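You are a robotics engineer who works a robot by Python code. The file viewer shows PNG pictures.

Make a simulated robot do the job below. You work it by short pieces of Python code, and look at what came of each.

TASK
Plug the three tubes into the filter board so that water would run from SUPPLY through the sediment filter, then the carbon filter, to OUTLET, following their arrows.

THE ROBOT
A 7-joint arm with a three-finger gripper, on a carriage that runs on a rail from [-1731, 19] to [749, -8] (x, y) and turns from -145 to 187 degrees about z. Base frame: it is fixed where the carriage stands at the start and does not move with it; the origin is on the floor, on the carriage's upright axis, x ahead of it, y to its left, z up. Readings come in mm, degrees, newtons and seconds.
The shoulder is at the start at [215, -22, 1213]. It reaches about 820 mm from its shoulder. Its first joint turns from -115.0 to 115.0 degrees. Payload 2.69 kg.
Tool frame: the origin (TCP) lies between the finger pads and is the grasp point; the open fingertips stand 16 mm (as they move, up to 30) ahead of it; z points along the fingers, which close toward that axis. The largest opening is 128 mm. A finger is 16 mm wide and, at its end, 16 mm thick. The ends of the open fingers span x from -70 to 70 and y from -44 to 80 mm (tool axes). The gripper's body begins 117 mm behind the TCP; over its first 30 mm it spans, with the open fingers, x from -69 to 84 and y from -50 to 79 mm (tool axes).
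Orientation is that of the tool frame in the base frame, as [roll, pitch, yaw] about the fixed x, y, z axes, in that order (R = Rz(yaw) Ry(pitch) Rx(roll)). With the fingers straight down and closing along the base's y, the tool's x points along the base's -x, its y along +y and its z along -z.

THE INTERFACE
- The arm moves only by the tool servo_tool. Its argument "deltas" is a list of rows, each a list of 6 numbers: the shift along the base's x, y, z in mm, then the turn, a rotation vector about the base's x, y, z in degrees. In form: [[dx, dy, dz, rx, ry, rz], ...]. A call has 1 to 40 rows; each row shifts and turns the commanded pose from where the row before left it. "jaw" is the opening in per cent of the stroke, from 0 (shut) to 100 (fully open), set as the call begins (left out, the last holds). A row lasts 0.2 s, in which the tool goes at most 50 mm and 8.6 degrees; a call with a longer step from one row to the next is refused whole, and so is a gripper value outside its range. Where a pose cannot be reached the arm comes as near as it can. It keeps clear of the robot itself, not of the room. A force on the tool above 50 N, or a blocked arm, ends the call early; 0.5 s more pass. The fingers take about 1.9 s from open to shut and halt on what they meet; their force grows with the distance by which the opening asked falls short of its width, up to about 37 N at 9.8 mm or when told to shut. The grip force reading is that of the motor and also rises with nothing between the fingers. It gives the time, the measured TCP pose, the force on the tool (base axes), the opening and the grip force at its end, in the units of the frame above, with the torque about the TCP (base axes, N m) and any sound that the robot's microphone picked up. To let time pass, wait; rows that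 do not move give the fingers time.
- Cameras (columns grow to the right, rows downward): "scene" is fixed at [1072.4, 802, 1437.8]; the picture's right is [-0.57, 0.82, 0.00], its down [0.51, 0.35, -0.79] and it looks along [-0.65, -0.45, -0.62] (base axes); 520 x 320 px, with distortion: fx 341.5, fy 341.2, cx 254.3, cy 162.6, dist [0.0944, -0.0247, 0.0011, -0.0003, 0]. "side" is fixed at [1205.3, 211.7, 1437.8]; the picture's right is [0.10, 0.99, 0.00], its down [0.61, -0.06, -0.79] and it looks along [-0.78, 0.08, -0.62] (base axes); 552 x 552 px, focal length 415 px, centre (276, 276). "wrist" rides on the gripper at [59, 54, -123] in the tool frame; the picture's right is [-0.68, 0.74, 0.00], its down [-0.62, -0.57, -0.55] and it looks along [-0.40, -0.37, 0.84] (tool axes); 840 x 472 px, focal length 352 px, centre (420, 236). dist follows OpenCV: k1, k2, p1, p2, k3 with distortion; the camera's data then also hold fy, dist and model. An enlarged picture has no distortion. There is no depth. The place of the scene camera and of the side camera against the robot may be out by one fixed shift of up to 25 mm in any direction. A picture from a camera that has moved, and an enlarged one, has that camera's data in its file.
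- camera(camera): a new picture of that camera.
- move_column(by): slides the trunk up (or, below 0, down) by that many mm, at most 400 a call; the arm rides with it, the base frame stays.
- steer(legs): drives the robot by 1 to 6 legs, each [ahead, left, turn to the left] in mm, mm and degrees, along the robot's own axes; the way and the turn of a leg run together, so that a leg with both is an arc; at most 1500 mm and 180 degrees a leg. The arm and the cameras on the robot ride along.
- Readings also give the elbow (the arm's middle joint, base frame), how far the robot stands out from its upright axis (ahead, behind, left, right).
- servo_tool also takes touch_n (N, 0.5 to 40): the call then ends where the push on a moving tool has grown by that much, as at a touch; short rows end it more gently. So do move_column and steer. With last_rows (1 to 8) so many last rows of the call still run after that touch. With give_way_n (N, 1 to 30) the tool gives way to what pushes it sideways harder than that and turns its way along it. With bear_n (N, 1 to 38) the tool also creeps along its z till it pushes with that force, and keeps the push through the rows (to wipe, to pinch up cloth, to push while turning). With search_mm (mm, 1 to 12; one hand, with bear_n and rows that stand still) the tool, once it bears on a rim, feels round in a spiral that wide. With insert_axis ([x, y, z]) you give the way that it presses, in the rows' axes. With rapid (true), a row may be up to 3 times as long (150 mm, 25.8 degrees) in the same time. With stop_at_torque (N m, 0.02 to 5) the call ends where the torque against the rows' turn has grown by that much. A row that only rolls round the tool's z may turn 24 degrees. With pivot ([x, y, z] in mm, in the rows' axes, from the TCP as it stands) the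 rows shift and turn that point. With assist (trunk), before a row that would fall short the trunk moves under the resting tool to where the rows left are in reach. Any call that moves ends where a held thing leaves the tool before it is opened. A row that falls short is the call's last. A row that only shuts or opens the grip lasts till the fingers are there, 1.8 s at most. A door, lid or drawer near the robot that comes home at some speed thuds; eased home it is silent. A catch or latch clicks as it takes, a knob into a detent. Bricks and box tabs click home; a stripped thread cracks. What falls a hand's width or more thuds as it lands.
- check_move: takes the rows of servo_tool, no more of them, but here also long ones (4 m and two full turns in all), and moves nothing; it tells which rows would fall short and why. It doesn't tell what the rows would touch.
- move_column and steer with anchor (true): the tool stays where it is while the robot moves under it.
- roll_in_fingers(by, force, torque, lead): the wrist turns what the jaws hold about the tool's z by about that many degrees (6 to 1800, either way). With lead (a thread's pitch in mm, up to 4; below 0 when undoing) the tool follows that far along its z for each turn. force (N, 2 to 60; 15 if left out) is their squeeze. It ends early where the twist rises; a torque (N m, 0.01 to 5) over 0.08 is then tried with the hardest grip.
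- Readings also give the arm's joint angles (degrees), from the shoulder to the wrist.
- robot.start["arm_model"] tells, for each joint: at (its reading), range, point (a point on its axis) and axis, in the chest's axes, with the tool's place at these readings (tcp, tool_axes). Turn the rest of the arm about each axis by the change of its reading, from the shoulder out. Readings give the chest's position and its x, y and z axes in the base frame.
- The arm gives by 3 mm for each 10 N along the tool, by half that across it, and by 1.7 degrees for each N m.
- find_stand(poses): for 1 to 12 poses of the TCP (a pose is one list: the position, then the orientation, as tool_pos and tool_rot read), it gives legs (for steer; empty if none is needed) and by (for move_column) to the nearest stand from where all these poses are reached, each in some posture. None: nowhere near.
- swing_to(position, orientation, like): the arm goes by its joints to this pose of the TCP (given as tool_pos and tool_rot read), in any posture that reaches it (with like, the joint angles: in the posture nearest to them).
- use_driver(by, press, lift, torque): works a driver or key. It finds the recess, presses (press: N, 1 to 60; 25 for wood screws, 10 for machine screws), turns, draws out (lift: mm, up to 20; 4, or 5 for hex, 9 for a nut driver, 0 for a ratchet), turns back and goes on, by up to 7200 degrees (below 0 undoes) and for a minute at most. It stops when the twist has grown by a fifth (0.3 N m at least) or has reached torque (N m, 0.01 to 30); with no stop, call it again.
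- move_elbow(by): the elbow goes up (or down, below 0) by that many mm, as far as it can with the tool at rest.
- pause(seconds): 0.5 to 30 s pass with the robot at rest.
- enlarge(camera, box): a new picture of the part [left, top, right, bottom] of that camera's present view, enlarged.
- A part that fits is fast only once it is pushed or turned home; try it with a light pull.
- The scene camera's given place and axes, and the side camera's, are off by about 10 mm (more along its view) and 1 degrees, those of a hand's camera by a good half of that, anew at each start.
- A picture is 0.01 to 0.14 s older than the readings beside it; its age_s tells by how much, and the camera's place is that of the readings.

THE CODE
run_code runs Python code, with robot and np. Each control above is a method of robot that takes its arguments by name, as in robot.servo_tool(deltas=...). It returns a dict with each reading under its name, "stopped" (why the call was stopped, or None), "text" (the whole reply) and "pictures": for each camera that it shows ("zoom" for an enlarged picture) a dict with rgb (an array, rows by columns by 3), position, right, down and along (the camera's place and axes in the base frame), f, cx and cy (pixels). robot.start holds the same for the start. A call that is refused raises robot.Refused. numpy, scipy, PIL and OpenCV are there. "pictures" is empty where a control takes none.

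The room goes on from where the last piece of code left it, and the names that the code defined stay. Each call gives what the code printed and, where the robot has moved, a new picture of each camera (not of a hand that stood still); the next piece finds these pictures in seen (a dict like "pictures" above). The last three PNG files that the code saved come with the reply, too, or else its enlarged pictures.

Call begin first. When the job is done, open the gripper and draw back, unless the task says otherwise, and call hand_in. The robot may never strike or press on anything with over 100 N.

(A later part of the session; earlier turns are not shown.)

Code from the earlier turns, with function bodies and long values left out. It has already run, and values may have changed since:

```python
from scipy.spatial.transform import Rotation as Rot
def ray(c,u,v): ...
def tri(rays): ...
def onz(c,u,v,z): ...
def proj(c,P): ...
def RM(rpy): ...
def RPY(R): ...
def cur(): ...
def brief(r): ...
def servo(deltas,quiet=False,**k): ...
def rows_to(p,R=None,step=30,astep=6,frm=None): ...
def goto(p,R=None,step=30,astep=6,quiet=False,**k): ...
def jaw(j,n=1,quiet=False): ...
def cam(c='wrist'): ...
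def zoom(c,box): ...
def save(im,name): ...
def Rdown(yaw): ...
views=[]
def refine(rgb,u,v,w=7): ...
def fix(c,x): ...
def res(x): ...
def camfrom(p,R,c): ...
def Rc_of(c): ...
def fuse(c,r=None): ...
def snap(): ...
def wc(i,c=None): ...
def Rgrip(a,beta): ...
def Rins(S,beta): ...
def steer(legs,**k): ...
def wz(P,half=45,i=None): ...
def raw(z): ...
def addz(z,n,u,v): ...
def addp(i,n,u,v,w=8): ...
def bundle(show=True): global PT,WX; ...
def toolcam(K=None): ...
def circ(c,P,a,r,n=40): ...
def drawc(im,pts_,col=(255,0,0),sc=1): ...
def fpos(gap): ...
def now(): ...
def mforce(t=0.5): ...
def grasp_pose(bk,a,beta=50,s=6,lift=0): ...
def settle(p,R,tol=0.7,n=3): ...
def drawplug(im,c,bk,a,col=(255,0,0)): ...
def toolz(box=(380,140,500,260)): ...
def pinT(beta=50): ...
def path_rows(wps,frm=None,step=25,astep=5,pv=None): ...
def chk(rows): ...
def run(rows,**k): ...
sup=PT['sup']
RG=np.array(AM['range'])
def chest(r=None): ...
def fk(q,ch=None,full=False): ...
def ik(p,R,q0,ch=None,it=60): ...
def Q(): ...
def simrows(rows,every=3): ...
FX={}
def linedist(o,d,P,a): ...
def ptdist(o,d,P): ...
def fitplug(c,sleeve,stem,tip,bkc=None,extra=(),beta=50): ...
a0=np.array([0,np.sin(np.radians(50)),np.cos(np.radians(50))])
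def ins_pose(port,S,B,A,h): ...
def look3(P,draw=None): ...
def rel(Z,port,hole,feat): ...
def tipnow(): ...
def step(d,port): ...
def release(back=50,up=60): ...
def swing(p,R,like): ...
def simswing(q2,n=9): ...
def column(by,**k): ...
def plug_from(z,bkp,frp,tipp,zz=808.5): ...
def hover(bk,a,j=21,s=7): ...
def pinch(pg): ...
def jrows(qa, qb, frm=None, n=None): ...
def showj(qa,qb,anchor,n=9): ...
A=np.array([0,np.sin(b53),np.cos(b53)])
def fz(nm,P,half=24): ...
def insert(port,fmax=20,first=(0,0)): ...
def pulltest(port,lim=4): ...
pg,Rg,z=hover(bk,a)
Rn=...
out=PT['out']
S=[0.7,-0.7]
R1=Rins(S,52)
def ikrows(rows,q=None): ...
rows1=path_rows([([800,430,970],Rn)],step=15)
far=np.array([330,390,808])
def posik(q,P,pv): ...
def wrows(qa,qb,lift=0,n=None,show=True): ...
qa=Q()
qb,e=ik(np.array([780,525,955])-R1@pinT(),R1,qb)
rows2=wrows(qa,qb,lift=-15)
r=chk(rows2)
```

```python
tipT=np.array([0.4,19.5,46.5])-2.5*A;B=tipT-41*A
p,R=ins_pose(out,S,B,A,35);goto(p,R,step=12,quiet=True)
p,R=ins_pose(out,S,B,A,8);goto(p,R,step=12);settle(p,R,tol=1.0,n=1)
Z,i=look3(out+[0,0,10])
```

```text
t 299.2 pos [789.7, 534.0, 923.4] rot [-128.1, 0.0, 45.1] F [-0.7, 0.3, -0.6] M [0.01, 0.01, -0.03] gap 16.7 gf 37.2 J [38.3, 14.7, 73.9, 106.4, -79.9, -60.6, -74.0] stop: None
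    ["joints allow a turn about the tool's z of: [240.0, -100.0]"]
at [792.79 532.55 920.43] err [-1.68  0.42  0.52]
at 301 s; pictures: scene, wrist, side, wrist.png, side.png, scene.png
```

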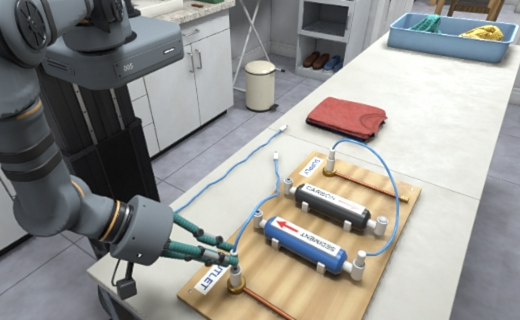

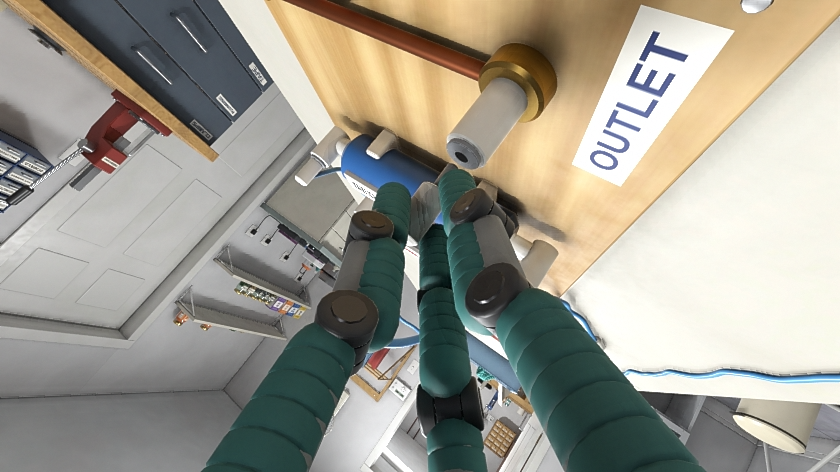

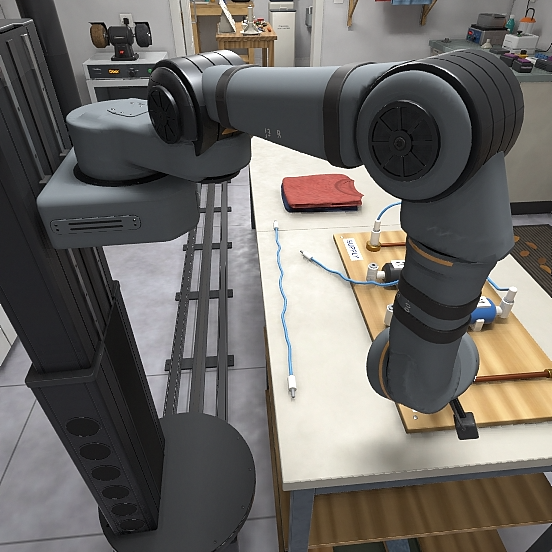

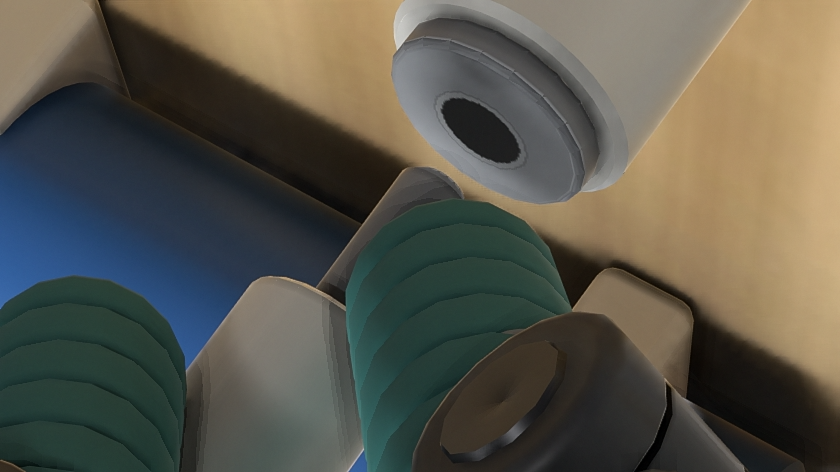

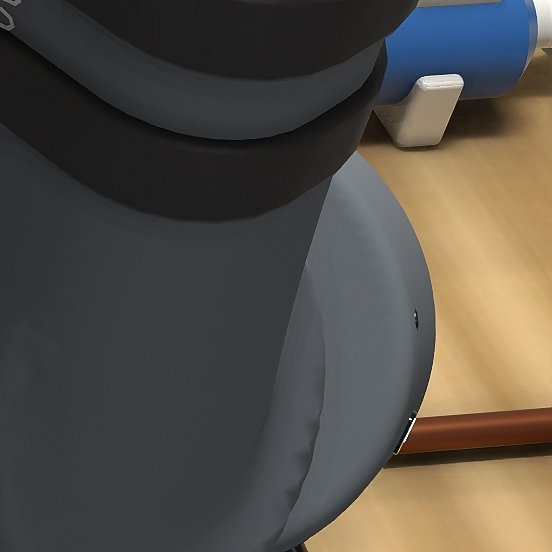

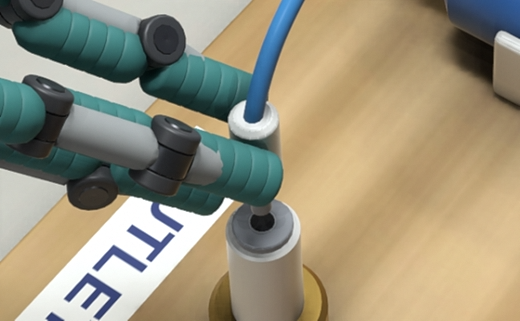

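```python
T=rel(Z,out,dict(wrist=(481,130),scene=(262,222)),dict(wrist=(434,191),scene=(261,209)))
pf,Rf=views[i]['pf'],views[i]['Rf']
print('tip in tool',Rf.T@(T-pf),'model rel',pf+Rf@tipT-out,ptdist(*ray(Z['wrist'],481,130),out))
for nm,uv in(('scene',(254,115)),):
    o,d=ray(Z[nm],*uv);e=ptdist(*ray(Z[nm],262,222),out);print('back offset seen from scene',ptdist(o+e,d,T+[0,0,43.5]))
```

```text
rel [0.15 0.01 6.78] [0.07 0.07]
tip in tool [-0.35 17.61 46.34] model rel [ 1.42 -0.19  7.69] [-0.79 -1.31  0.41]
back offset seen from scene [ 0.12  0.72 -0.44]
at 301 s; pictures: none, as the robot has not moved
```

```python
tipT=Rf.T@(T-pf)
servo([[0,0,-3,0,0,0]],quiet=True)
ok=insert(out)
i=snap();z=wz(out+[0,0,5],40,i);zb=fz('scene',out+[0,0,20])
```

```text
tip [-0.17  1.16  2.17] F [ 0.06 -0.17  0.02] M [0.0, -0.04, 0.0] gap 16.7  
tip [0.03 1.16 1.17] F [ 0.15 -0.11 -0.03] M [-0.03, -0.03, 0.0] gap 16.7  
tip [-0.57  1.26 -0.63] F [-0.04 -0.16 -0.13] M [-0.01, -0.02, -0.01] gap 16.7  
tip [ 0.18  1.01 -2.23] F [ 0.12 -0.25 -0.36] M [-0.04, -0.03, -0.01] gap 16.7  
tip [ 0.16 -0.01 -3.28] F [ 0.33 -0.22  0.6 ] M [0.02, -0.01, -0.01] gap 16.7  
tip [-0.19  0.44 -4.08] F [0.51 0.74 2.57] M [0.1, 0.0, -0.01] gap 16.7  
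tip [ 0.84 -0.03 -5.24] F [-0.61 -0.29  4.32] M [0.06, 0.08, 0.03] gap 16.7  
tip [ 0.38  0.01 -7.74] F [ 0.28 -1.49  2.95] M [0.02, 0.03, 0.05] gap 16.7  
tip [ 0.12  0.66 -8.39] F [-0.53 -0.79  3.65] M [0.02, 0.11, 0.07] gap 16.7  
tip [ 0.02  1.07 -9.05] F [0.49 0.37 5.82] M [0.13, 0.12, 0.01] gap 16.7  
tip [ 0.09  1.03 -9.4 ] F [-0.52  0.06  6.86] M [0.12, 0.13, 0.03] gap 16.7  
tip [-0.03 -0.08 -9.25] F [-0.4   1.04  7.87] M [0.15, 0.14, -0.03] gap 16.7  
tip [  0.78   1.44 -11.01] F [ 0.07 -0.78 11.18] M [0.12, 0.2, 0.03] gap 16.7  
tip [ -0.13   0.22 -11.26] F [ 0.93 -0.37 12.54] M [0.23, 0.21, -0.05] gap 16.7  
tip [ -0.31   1.04 -13.16] F [-0.27  0.78  9.85] M [0.21, 0.18, -0.05] gap 16.7  ['heard: snap']
tip [  0.35   0.41 -15.41] F [ 0.31 -0.28 12.25] M [0.17, 0.21, -0.07] gap 16.7  
tip [  0.33   0.4  -15.47] F [ 0.12  1.84 15.84] M [0.27, 0.33, -0.04] gap 16.7  
tip [  0.18   0.45 -15.48] F [ 0.33  2.42 18.91] M [0.32, 0.3, -0.06] gap 16.7  
tip [  0.26   0.74 -15.49] F [ 0.37  3.54 23.1 ] M [0.46, 0.38, -0.04] gap 16.7  
snap True
at 324 s; pictures: scene, wrist, side, 364_zoom.png, 365_zoom.png
```

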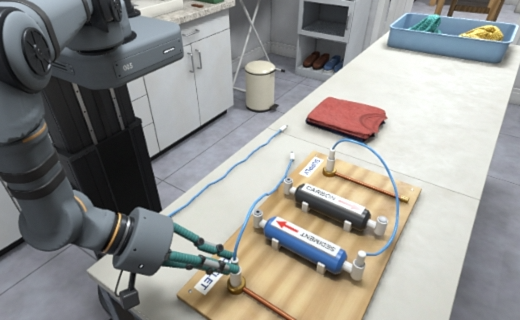

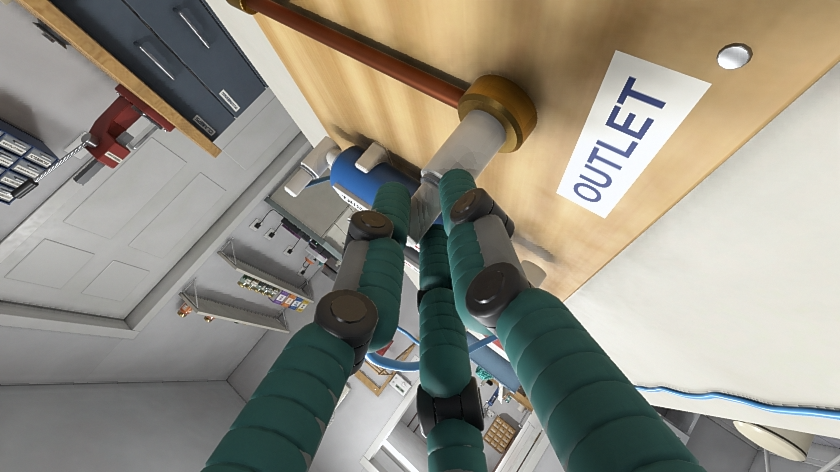

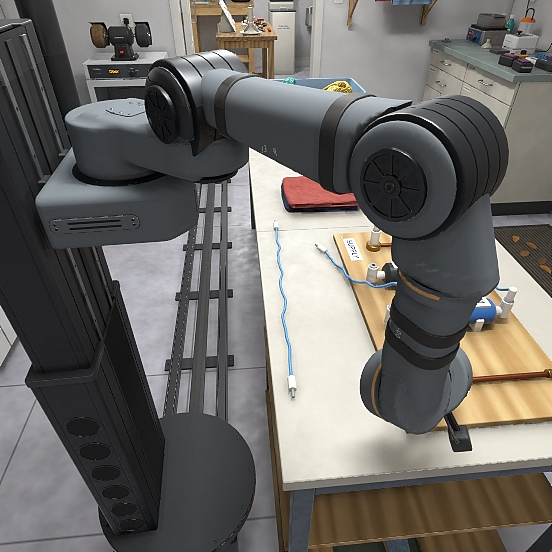

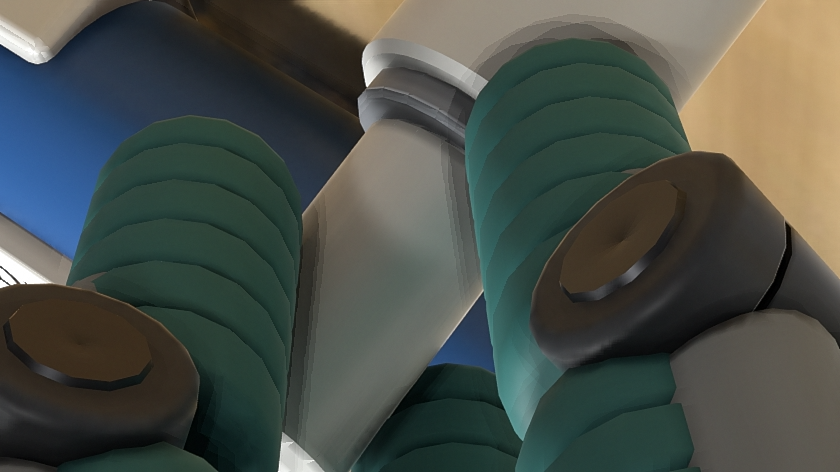

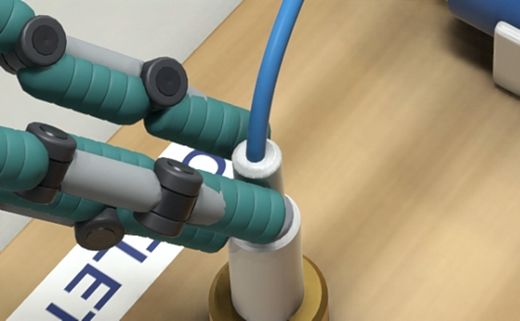

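```python
F,r=step([0,0,8],out)
for k in range(5):
    F,r=step([0,0,min(3,max(1,(F[2]+5)*0.4))],out)
    if F[2]<-3.5:break
servo([[0,0,F[2]*0.3,0,0,0]],quiet=True)
release(60,120)
za=fz('side',[350,430,810]);zb=fz('scene',[350,430,810],40)
```

```text
tip [  0.44   0.38 -15.54] F [-0.77  0.85  2.59] M [0.09, 0.06, 0.02] gap 16.7  
tip [  0.79   1.29 -15.91] F [-0.06 -0.48 -6.16] M [-0.13, -0.14, 0.03] gap 16.7  
t 330.2 pos [793.5, 534.3, 898.1] rot [-128.0, 0.2, 45.3] F [-0.2, 0.4, 0.0] M [-0.01, -0.03, 0.0] gap 30.5 gf 0.1 J [38.9, 14.1, 78.9, 101.4, -80.3, -60.9, -73.9] stop: None
    ['mean force: [-0.05, -0.28, -0.23]', "joints allow a turn about the tool's z of: [240.0, -100.0]"]
Traceback (most recent call last):
  File "code55", line 7, in <module>
    release(60,120)
    ~~~~~~~^^^^^^^^
  File "code29", line 5, in release
    servo([list(d*5)+[0,0,0]]*3+[list(d*(back-15)/2)+[0,0,0]]*2+[[0,0,up/2,0,0,0]]*2)
    ~~~~~^^^^^^^^^^^^^^^^^^^^^^^^^^^^^^^^^^^^^^^^^^^^^^^^^^^^^^^^^^^^^^^^^^^^^^^^^^^^
  File "code4", line 12, in servo
    r=robot.servo_tool(deltas=[[float(x) for x in d] for d in deltas],**k);state['r']=r
Refused: row 6 steps farther than a row can; nothing moved
at 330 s; pictures: scene, wrist, side
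```

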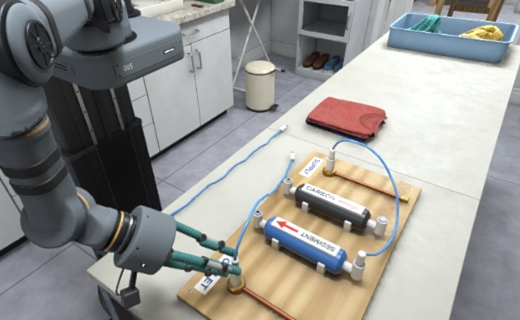

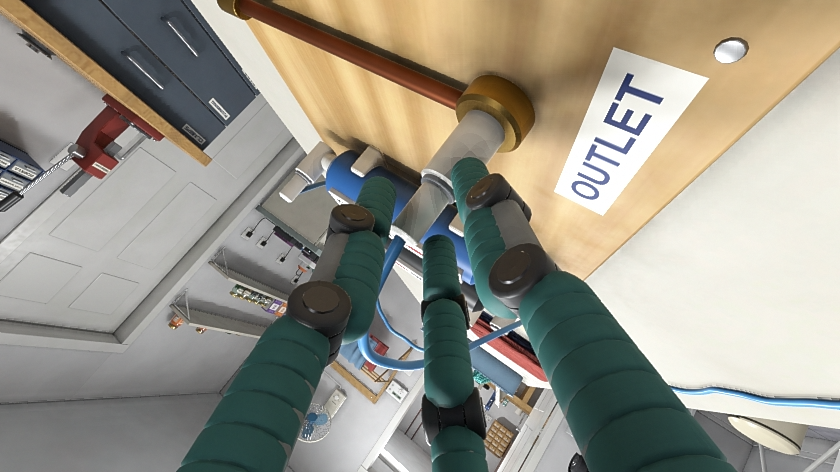

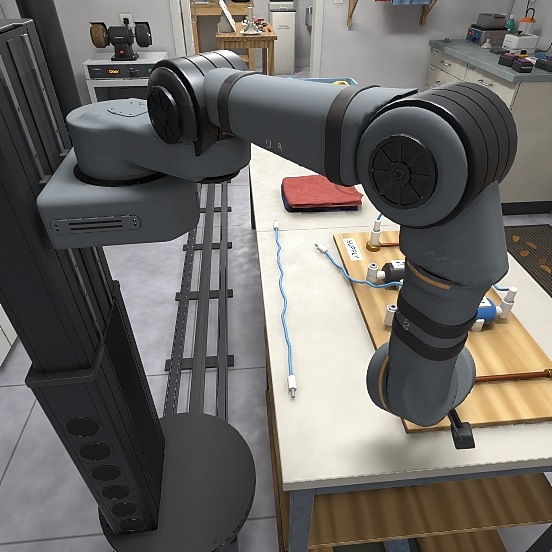

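```python
def retreat(back=50,up=60):
    p,R=cur();d=-R[:,2];n=int(np.ceil(up/35))
    servo([list(d*5)+[0,0,0]]*3+[list(d*(back-15)/2)+[0,0,0]]*2+[[0,0,up/n,0,0,0]]*n)
def release(back=50,up=60):
    jaw(24,2,quiet=True);retreat(back,up)
retreat(60,150)
za=fz('side',[350,430,810]);zb=fz('scene',[350,430,810],40)
cR=PT['cR'];print(chest())
for bx in (330,400,470):
    ch=(np.array([bx,-5,1250.]),chest()[1])
    pg,Rg=grasp_pose([350,430,808.5],[-0.9,-0.45,0])
    R1=Rins([-0.7,-0.7],52);p1=cR+[0,0,30]-R1@pinT()
    a_=ik(pg,Rg,[20,6,61,129,64,48,-118],ch);b_=ik(p1,R1,[-17,-9,60,90,-70,58,50],ch)
    print(bx,np.round(a_[0]),round(a_[1]),'|',np.round(b_[0]),round(b_[1]))
```

```text
t 332.8 pos [826.3, 499.6, 1085.5] rot [-128.0, 0.2, 44.8] F [0.1, 1.0, 0.6] M [-0.02, -0.01, 0.02] gap 31.0 gf 0.1 J [45.7, 12.4, 42.6, 120.1, -95.0, -67.1, -51.2] stop: None
    ["joints allow a turn about the tool's z of: [220.0, -120.0]"]
(array([ 604.3,   -6. , 1282. ]), array([[-0.03, -1.  ,  0.  ],
       [ 1.  , -0.03,  0.  ],
       [-0.  ,  0.  ,  1.  ]]))
330 [  27.   -4.   77.   99.   27.   49. -100.] 0 | [   9.  -14.   72.   97. -136.   53.   64.] 0
400 [  19.   -5.   77.  105.   41.   45. -104.] 0 | [   2.  -14.   73.   95. -126.   54.   61.] 0
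470 [  11.   -5.   76.  108.   53.   44. -108.] 0 | [  -6.  -13.   74.   90. -116.   55.   55.] 0
at 333 s; pictures: scene, wrist, side, 374_zoom.png, 375_zoom.png
```

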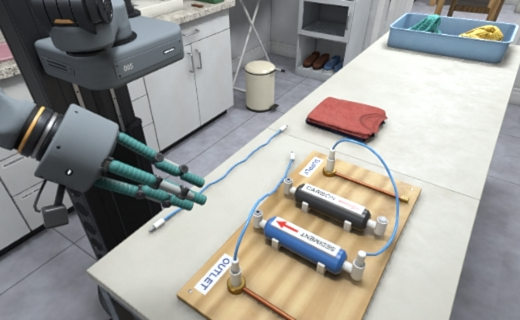

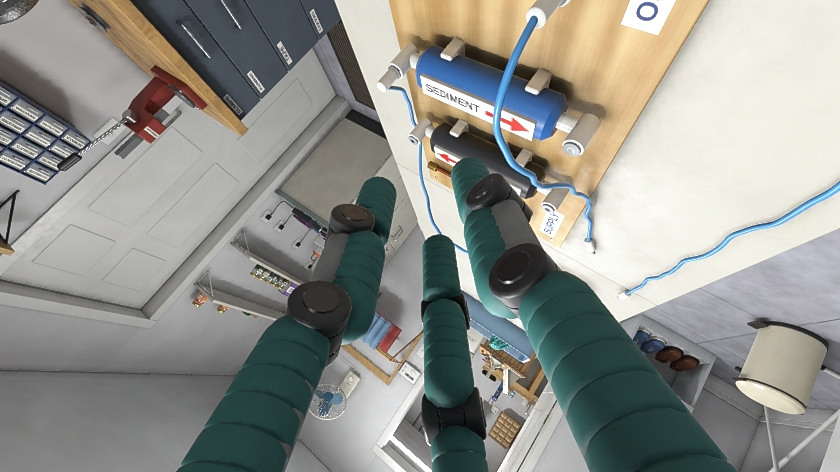

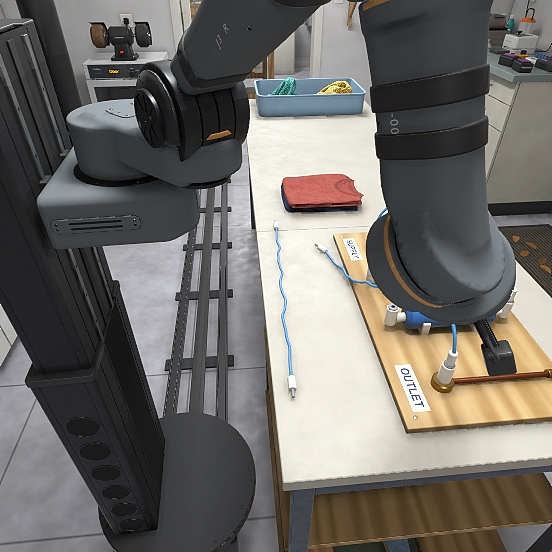

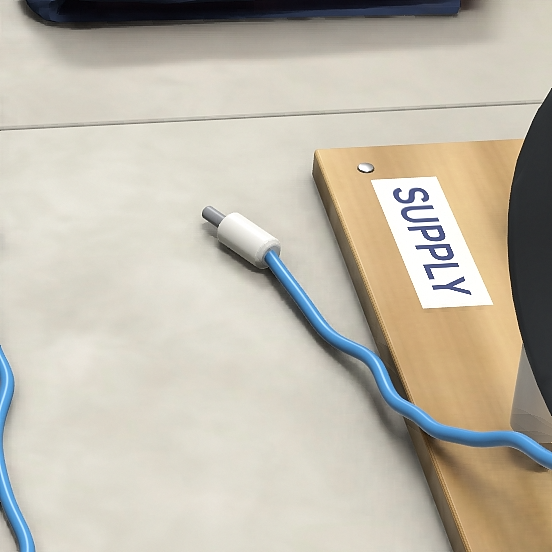

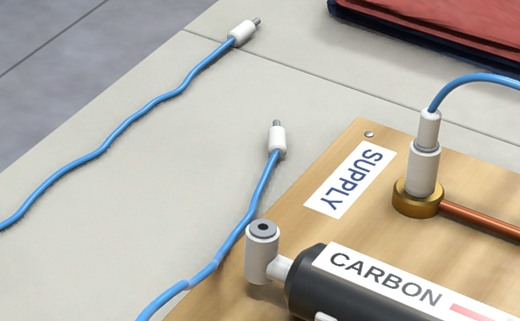

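```python
bk,a=plug_from(za,(266,252),(229,228),(205,213))
steer([[0,170,0]])
R=Rgrip(a,50);p=np.array([360,420,1040.])
q,e=ik(p,R,[15,-5,50,115,45,44,-108]);print(q,e);simswing(q)
```

```text
bk [326.88 429.83 808.5 ] a [-0.85 -0.53  0.  ] [-0.85 -0.53  0.  ] len 23.876820611962025 39.37695508140531
t 334.9 pos [653.1, 500.6, 1084.1] rot [-127.9, 0.0, 44.8] F [0.2, 1.0, 0.7] M [-0.01, 0.05, 0.04] gap 31.0 gf 0.1 J [45.7, 12.5, 42.8, 120.1, -94.8, -67.2, -51.4] stop: None
base [430.4, -4.9, 91.5]
[ 16.71  -7.5   42.46 122.96  23.99  58.86 -91.22] 0.0012916745618792448
[ 653.  501. 1085.] [-0.56  0.56 -0.61]
[ 692.  558. 1061.] [-0.31  0.64 -0.7 ]
[ 723.  581. 1037.] [-0.09  0.61 -0.78]
[ 734.  573. 1012.] [ 0.07  0.49 -0.87]
[715. 542. 991.] [ 0.14  0.29 -0.95]
[663. 500. 977.] [ 0.09  0.07 -0.99]
[580. 459. 978.] [-0.06 -0.13 -0.99]
[475. 429. 998.] [-0.29 -0.28 -0.92]
[ 360.  420. 1040.] [-0.54 -0.34 -0.77]
at 335 s; pictures: scene, wrist, side
```

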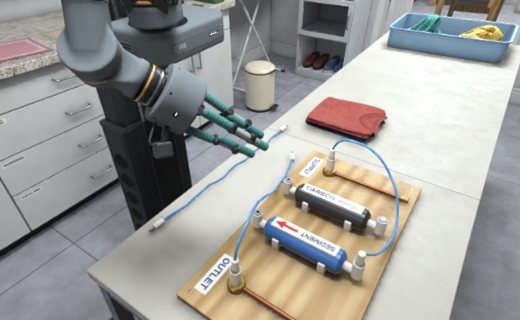

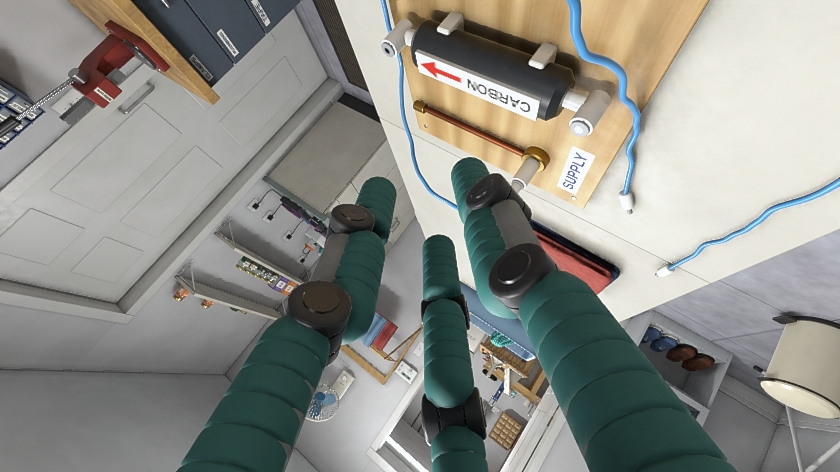

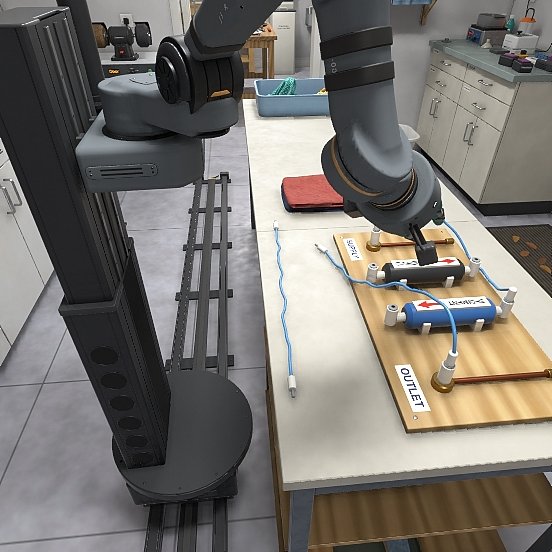

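```python
servo([[0,0,30,0,0,0]]*2,quiet=True)
p=np.array([360,420,1100.])
q,e=ik(p,R,q);print(q,e);simswing(q)
if e<1:
    swing(p,R,q)
    pg,Rg=grasp_pose(bk,a,s=7)
    goto(pg+[0,0,70]-15*a,Rg,jaw=40)
    i1=snap();z=wz(bk+13*a,40,i1)
```

```text
[ 17.71  -8.72  31.56 122.45  15.79  69.84 -86.19] 0.00024493360981470483
[ 651.  499. 1144.] [-0.55  0.56 -0.62]
[ 695.  571. 1133.] [-0.29  0.69 -0.66]
[ 735.  604. 1117.] [-0.04  0.7  -0.71]
[ 754.  601. 1095.] [ 0.15  0.59 -0.79]
[ 741.  571. 1068.] [ 0.23  0.4  -0.89]
[ 689.  526. 1044.] [ 0.19  0.17 -0.97]
[ 600.  478. 1036.] [ 0.01 -0.06 -1.  ]
[ 485.  440. 1052.] [-0.25 -0.24 -0.94]
[ 360.  420. 1100.] [-0.54 -0.34 -0.77]
t 339.7 pos [359.1, 421.8, 1099.8] rot [140.3, 0.0, -57.6] F [0.2, 0.1, 0.9] M [0.01, -0.02, -0.02] gap 30.8 gf 0.1 J [16.2, -7.0, 31.2, 122.9, 15.5, 69.5, -86.3] stop: None
t 341.5 pos [341.6, 438.3, 904.9] rot [139.6, -0.1, -57.6] F [-0.3, -0.1, 0.6] M [0.04, 0.0, 0.02] gap 51.6 gf 0.1 J [11.9, -3.9, 69.9, 107.0, 35.3, 49.4, -99.3] stop: None
    ["joints allow a turn about the tool's z of: [270.0, -70.0]"]
at 341 s; pictures: scene, wrist, side, 383_zoom.png
```

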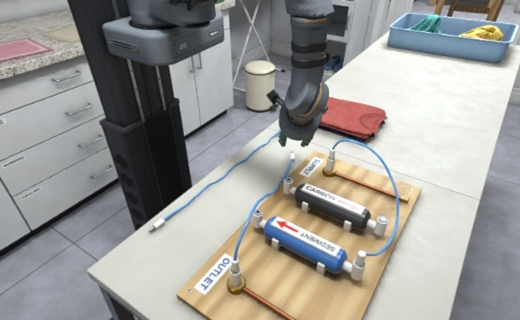

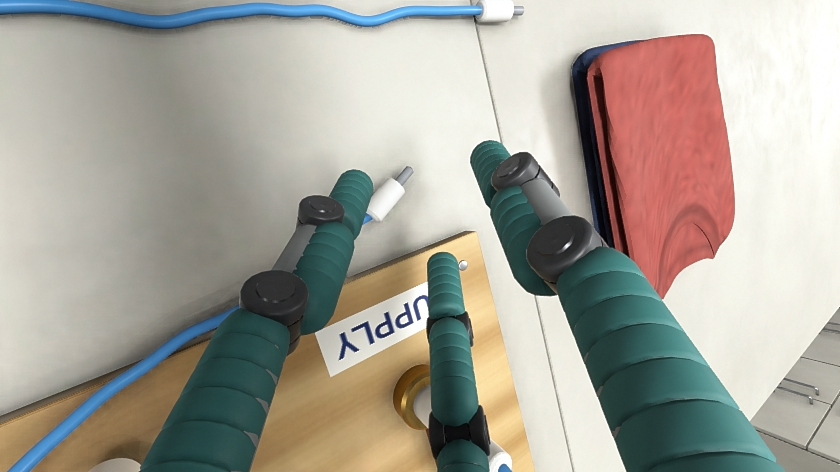

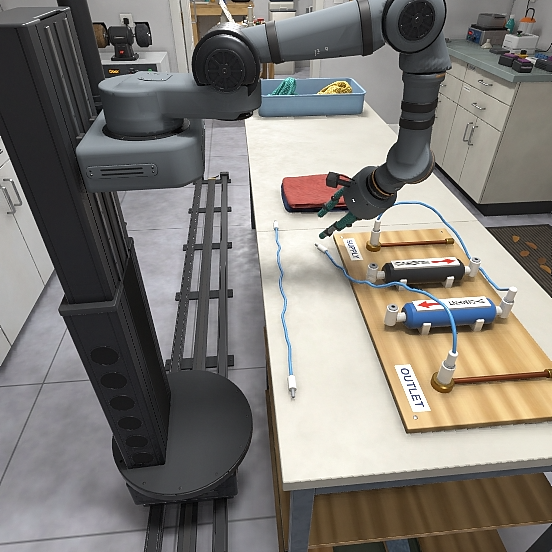

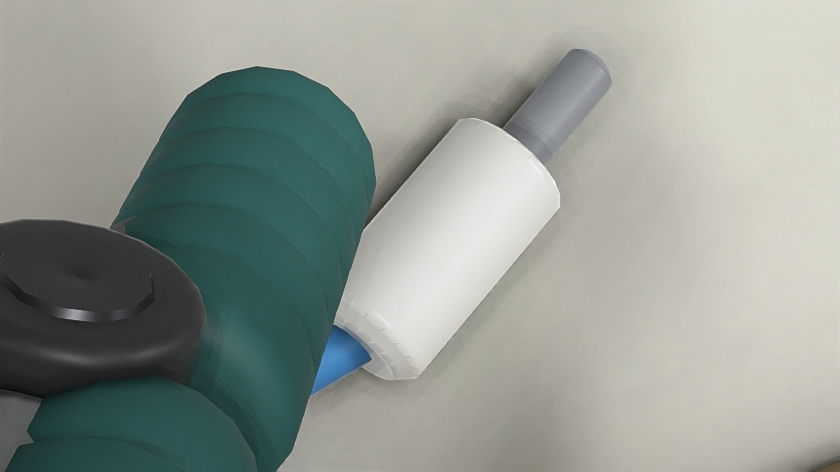

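```python
bk,a=plug_from(z,(365,330),(510,162),(592,67))
pg,Rg=grasp_pose(bk,a,s=7)
for n,P in(('sup top',sup+[0,0,28]),('tube',sup+[3,8,55]),('tube2',sup+[10,30,75]),('cL',PT['cL']),('board edge',np.array([350,472,815.])),('board edge',np.array([380,472,815.]))):
    t=Rg.T@(P-pg);print(n,t,np.hypot(t[0],t[1]))
```

```text
bk [325.51 430.2  808.5 ] a [-0.87 -0.49  0.  ] [-0.87 -0.49  0.  ] len 25.67902621026003 40.939136383728076
sup top [-104.04   -7.43  -93.7 ] 104.30667581399452
tube [-109.52    4.9  -118.59] 109.62730070196166
tube2 [-125.19    4.77 -144.81] 125.28571445711324
cL [  14.17 -107.8  -139.08] 108.72922215431807
board edge [-24.26 -42.26 -11.51] 48.73139226824545
board edge [ -9.45 -62.25 -28.28] 62.960895874774714
at 341 s; pictures: none, as the robot has not moved
```

```python
pg,Rg,z=hover(bk,a,s=6.5)
```

```text
t 342.9 pos [328.6, 431.9, 850.8] rot [139.9, 0.0, -60.9] F [0.2, 0.9, -1.3] M [-0.01, 0.01, -0.01] gap 26.3 gf 0.0 J [9.8, -1.9, 80.0, 103.3, 46.1, 44.5, -105.7] stop: None
    ["joints allow a turn about the tool's z of: [270.0, -60.0]"]
at [328.69 431.67 850.  ] err [-0.87 -0.16  0.35]
at 343 s; pictures: scene, wrist, side, a.png
```

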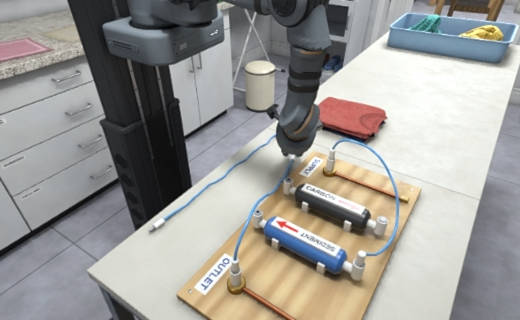

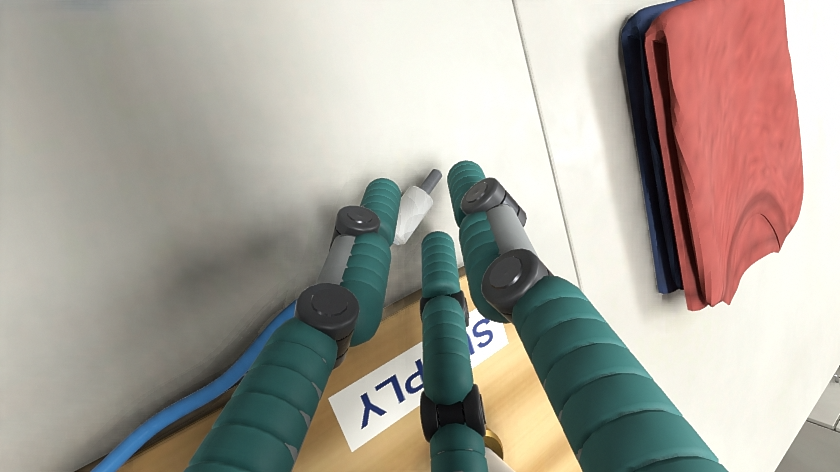

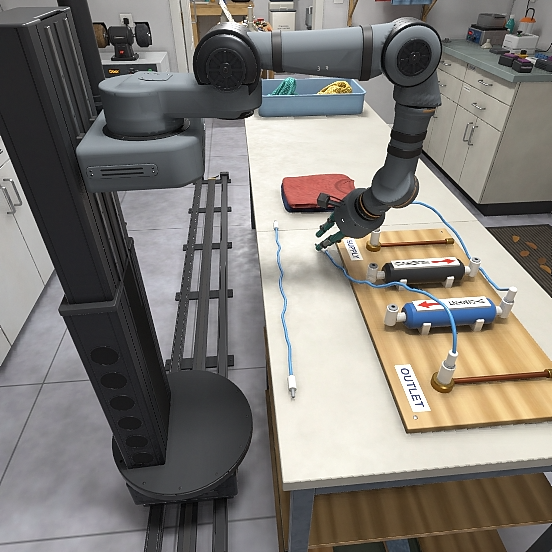

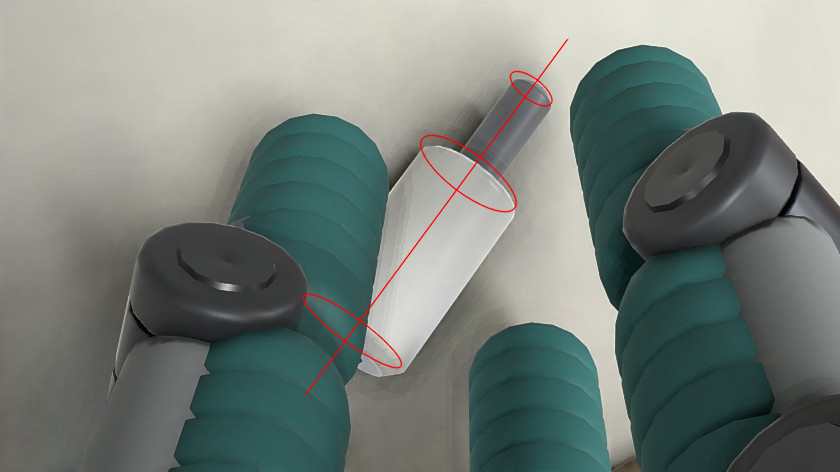

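```python
if pinch(pg):
    servo([[0,0,5,0,0,0]]*4+[[4,-2,15,0,0,0]]*2)
    tz=toolz((322,140,536,260))
    Rn=cur()[1]
    rows=path_rows([([410,440,1080],Rn)],step=15);r=chk(rows)
    if 'every row' in r['text']:run(rows)
```

```text
t 346.1 pos [328.6, 431.8, 835.3] rot [140.0, 0.1, -60.9] F [-0.2, -0.4, 0.4] M [0.0, -0.03, 0.03] gap 26.3 gf 0.0 J [9.6, -1.7, 82.8, 100.7, 46.5, 44.2, -106.1] stop: stopped in row 11: the force on the tool changed by as much as was asked; the commanded pose now lies on the row's line, as far along as the tool got
    ["joints allow a turn about the tool's z of: [270.0, -60.0]", "stopped in row 11: the force on the tool changed by as much as was asked; the commanded pose now lies on the row's line, as far along as the tool got"]
touch at [328.68 431.38 834.9 ] expected [327.82 431.51 833.34]
t 346.7 pos [328.6, 431.8, 835.2] rot [140.0, 0.1, -60.9] F [0.8, 0.1, 3.4] M [-0.01, 0.02, 0.03] gap 26.3 gf 0.1 J [9.7, -1.7, 82.9, 100.6, 46.5, 44.3, -106.0] stop: None
    ['mean force: [-0.17, 0.12, 3.17]', "joints allow a turn about the tool's z of: [270.0, -60.0]"]
t 352.7 pos [327.0, 430.0, 833.6] rot [140.0, 0.1, -60.9] F [0.9, -0.1, 0.2] M [0.01, -0.04, 0.0] gap 17.5 gf 36.8 J [9.7, -1.7, 83.0, 100.5, 46.5, 44.2, -106.1] stop: None
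    ['mean force: [-0.02, -0.02, -0.11]', "joints allow a turn about the tool's z of: [270.0, -60.0]"]
t 354.4 pos [335.7, 426.7, 883.2] rot [140.1, 0.0, -60.9] F [-0.4, 0.6, 0.5] M [0.02, 0.0, 0.01] gap 17.5 gf 36.9 J [10.3, -1.4, 73.1, 110.2, 45.3, 44.2, -105.8] stop: None
    ["joints allow a turn about the tool's z of: [270.0, -60.0]"]
every row is in reach
t 358.5 pos [419.0, 442.8, 1103.2] rot [140.0, 0.1, -60.8] F [0.0, 0.7, -0.2] M [-0.01, -0.02, -0.03] gap 17.5 gf 37.5 J [21.6, -3.9, 34.4, 114.4, 8.2, 76.9, -88.0] stop: None
    ["joints allow a turn about the tool's z of: [270.0, -90.0]"]
at 359 s; pictures: scene, wrist, side, 398_zoom.png
```

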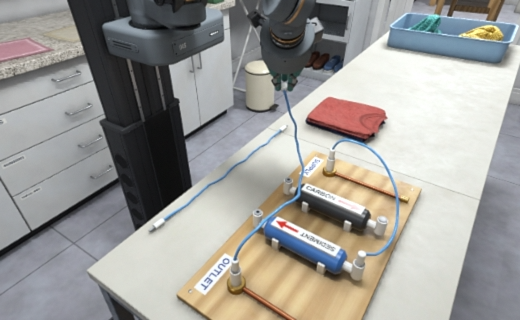

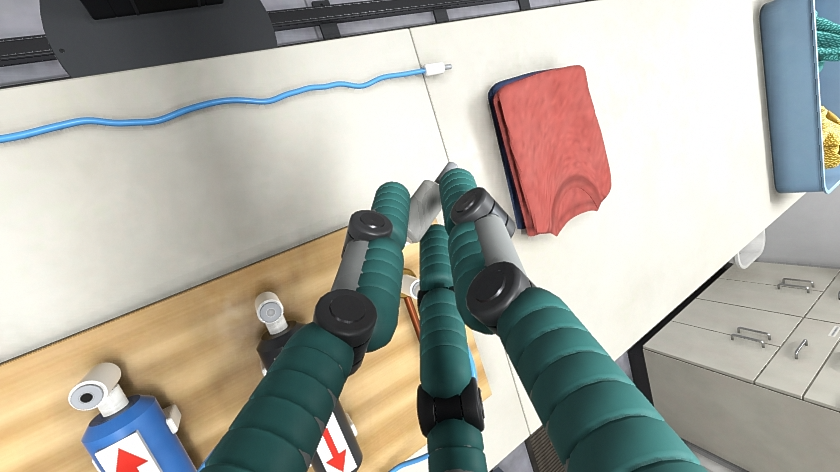

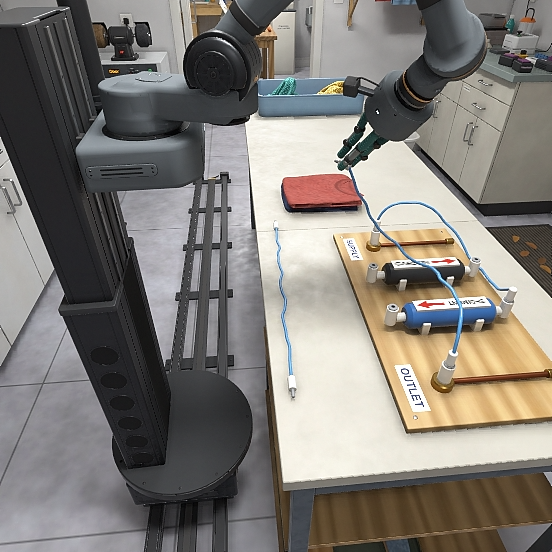

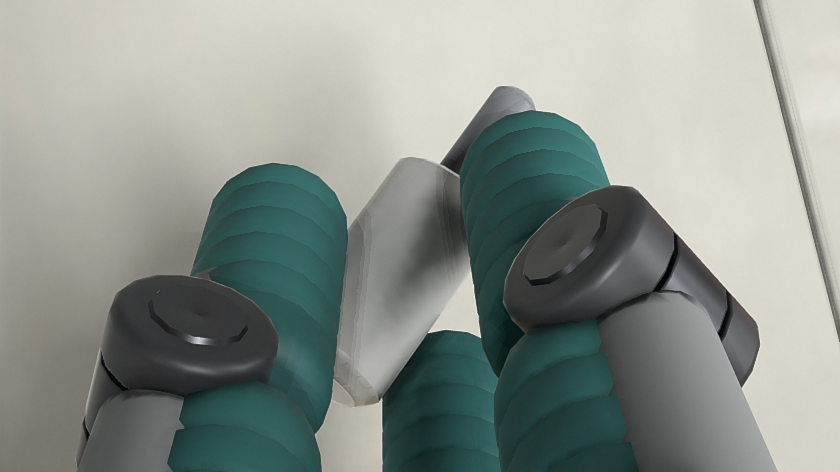

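```python
cs=fix(robot.start['pictures']['side'],FX['side']);cc=fix(robot.start['pictures']['scene'],FX['scene'])
poly=np.array([(332,152),(335,145),(345,141),(358,144),(372,155),(385,170),(395,190),(398,210),(395,235),(382,251)],float)
dense=np.vstack([poly[k]+(poly[k+1]-poly[k])*np.linspace(0,1,15)[:,None] for k in range(len(poly)-1)])
arch=[]
for uv in[(381,214),(388,207),(400,203),(415,203),(430,208),(445,220),(460,238)]:
    best=min((tri([ray(cs,*uv),ray(cc,*d)]) for d in dense),key=lambda t:t[1][0]);arch.append(best[0]);print(uv,best[0],round(best[1][0],1))
for S in([-0.9,-0.43],[-0.7,-0.7],[-0.5,-0.87],[-0.25,-0.97],[0,-1]):
    R1=Rins(S,52);p1=cR+[0,0,-16]-R1@np.array([0,19,46])
    print(S,[list(np.round(R1.T@(P-p1)).astype(int).tolist()) for P in arch[1:]])
```

```text
(381, 214) [195.68 616.13 834.75] 0.1
(388, 207) [266.51 603.49 895.62] 0.1
(400, 203) [361.58 591.59 956.85] 0.7
(415, 203) [417.54 600.78 986.2 ] 0.0
(430, 208) [365.81 666.83 942.26] 0.1
(445, 220) [371.66 710.18 909.52] 0.7
(460, 238) [396.72 746.99 871.99] 0.1
[-0.9, -0.43] [[32, 147, -183], [83, 49, -157], [99, -8, -132], [17, 38, -120], [-19, 49, -81], [-42, 55, -27]]
[-0.7, -0.7] [[-57, 144, -180], [19, 59, -171], [52, 8, -153], [-31, 36, -118], [-58, 41, -70], [-66, 43, -13]]
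[-0.5, -0.87] [[-121, 129, -161], [-33, 58, -170], [11, 13, -159], [-66, 28, -107], [-83, 29, -55], [-80, 31, 3]]
[-0.25, -0.97] [[-178, 104, -129], [-83, 49, -157], [-31, 11, -157], [-98, 15, -90], [-103, 14, -36], [-88, 18, 21]]
[0, -1] [[-220, 73, -89], [-125, 32, -136], [-69, 4, -147], [-121, -2, -68], [-115, -3, -14], [-90, 4, 38]]
at 359 s; pictures: none, as the robot has not moved
```

```python
S=[-0.28,-0.96];R1=Rins(S,52)
qa=Q()
qb,e=ik(np.array([480,700,1020])-R1@pinT(),R1,[10,0,50,110,20,-50,-60]);print(qb,e)
print(ik(cR+[0,0,25]-R1@pinT(),R1,qb))
rows2=wrows(qa,qb,lift=15);print(len(rows2));r=chk(rows2[:40])
```

```text
[ -0.84   0.15  50.78 135.58  35.8  -68.15 -68.96] 0.03986411607862814
(array([  0.1 ,   0.31,  76.97, 109.29,  34.78, -68.08, -69.15]), np.float64(0.009246158625123626))
[ 18.  -5.  24. 121.  11.  61. -86.] [ 419.  466. 1078.] [-0.81 -0.53 -0.26]
[ 15.  -5.  18. 128.  14.  46. -84.] [ 426.  495. 1076.] [-0.72 -0.52 -0.46]
[ 12.  -5.  15. 133.  17.  30. -82.] [ 434.  523. 1073.] [-0.63 -0.46 -0.62]
[  9.  -5.  16. 137.  20.  14. -80.] [ 441.  551. 1068.] [-0.53 -0.4  -0.75]
[  6.  -4.  19. 140.  23.  -2. -78.] [ 448.  580. 1062.] [-0.43 -0.33 -0.84]
[  3.  -3.  24. 141.  26. -17. -76.] [ 456.  608. 1054.] [-0.33 -0.25 -0.91]
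[  1.  -2.  31. 141.  29. -33. -74.] [ 463.  636. 1045.] [-0.22 -0.17 -0.96]
[  0.  -1.  39. 140.  32. -49. -72.] [ 471.  665. 1035.] [-0.12 -0.09 -0.99]
[ -1.  -0.  48. 137.  35. -64. -69.] [ 478.  693. 1023.] [-0.01  0.01 -1.  ]
37
every row is in reach
at 361 s; pictures: scene, wrist, side
```

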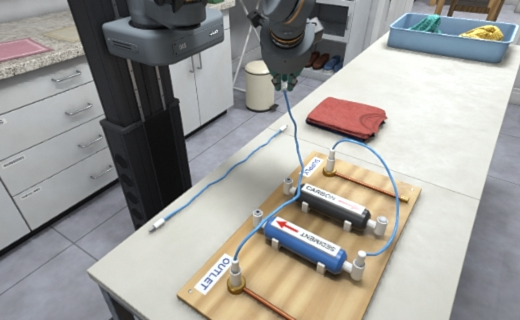

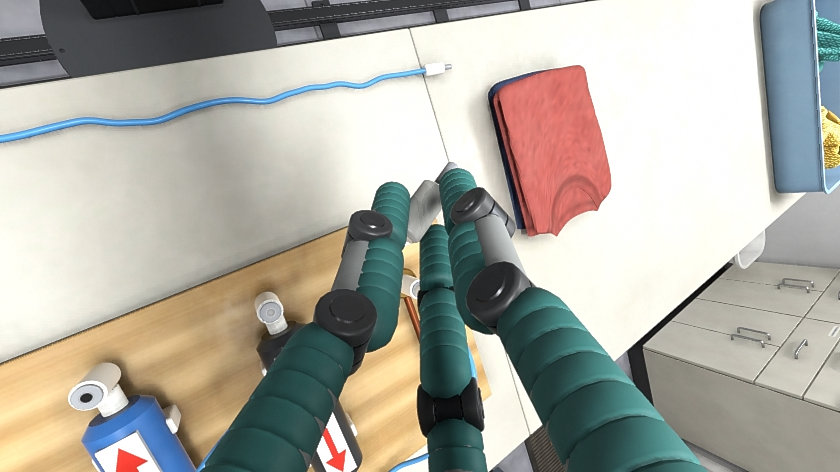

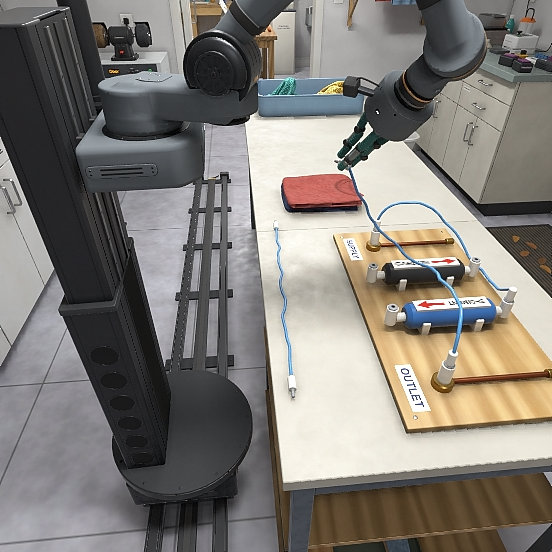

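```python
run(rows2)
tipT=np.array([0.3,18.8,46.3]);B=tipT-41*A
p,R=ins_pose(cR,S,B,A,60);goto(p,R,step=15)
tz=toolz((322,140,536,260))
```

```text
t 370.6 pos [473.8, 679.6, 1031.0] rot [-127.8, -0.3, -16.3] F [-0.8, -0.6, -0.3] M [-0.01, 0.0, 0.01] gap 17.5 gf 37.5 J [-2.8, 2.9, 50.8, 135.3, 35.3, -68.2, -69.3] stop: None
    ["joints allow a turn about the tool's z of: [240.0, -100.0]"]
t 372.2 pos [479.0, 717.5, 975.0] rot [-128.2, 0.2, -16.4] F [-0.6, 0.4, -0.4] M [-0.02, -0.01, -0.02] gap 17.5 gf 36.7 J [-1.6, 2.6, 63.0, 119.9, 33.5, -63.9, -71.5] stop: None
    ["joints allow a turn about the tool's z of: [240.0, -100.0]"]
at 372 s; pictures: scene, wrist, side, 406_zoom.png
```

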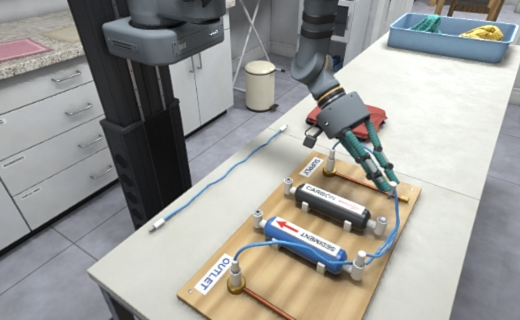

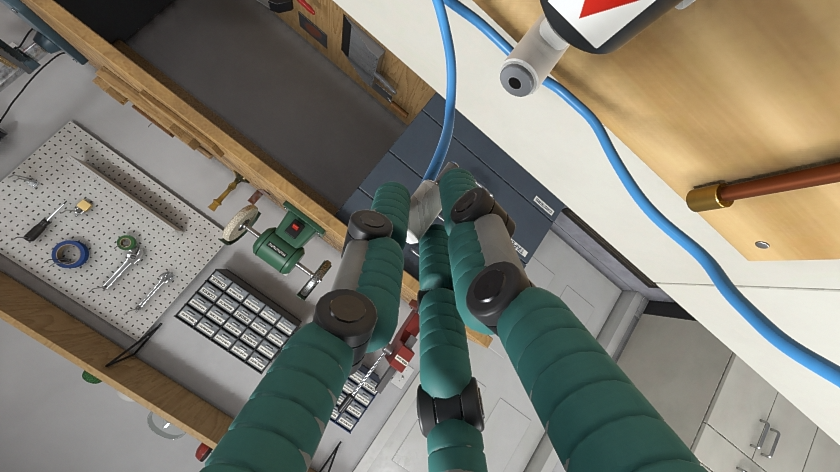

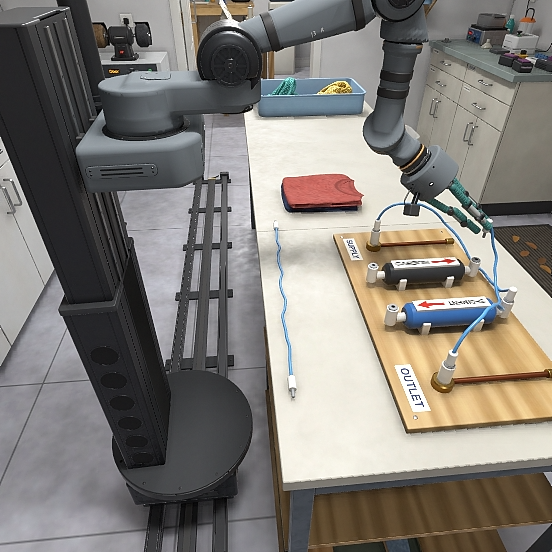

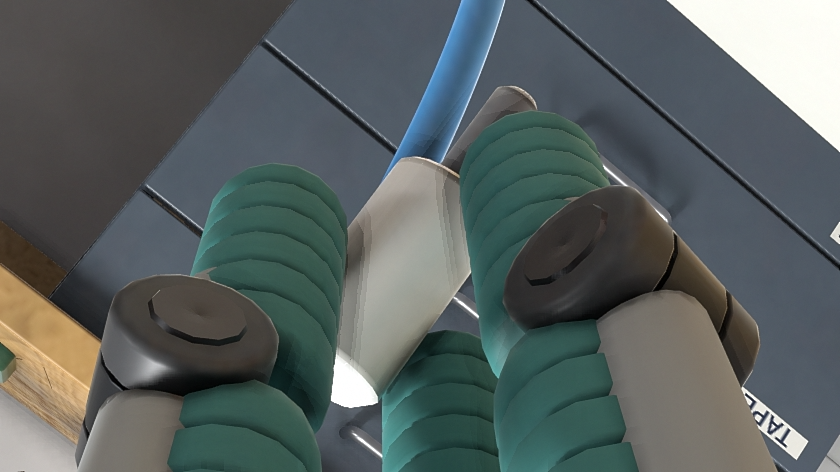

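```python
p,R=ins_pose(cR,S,B,A,8);goto(p,R,step=8);settle(p,R,tol=1.2,n=1)
Z,i=look3(cR+[0,0,10])
```

```text
t 376.2 pos [477.6, 720.3, 920.6] rot [-127.9, -0.1, -16.0] F [0.1, -0.1, 0.8] M [0.01, 0.01, 0.04] gap 17.5 gf 36.5 J [-1.8, 2.8, 74.0, 112.0, 34.1, -67.8, -69.6] stop: None
    ["joints allow a turn about the tool's z of: [240.0, -100.0]"]
at [480.08 718.87 922.63] err [-0.75  0.9  -0.14]
at 378 s; pictures: scene, wrist, side, wrist.png, side.png, scene.png
```

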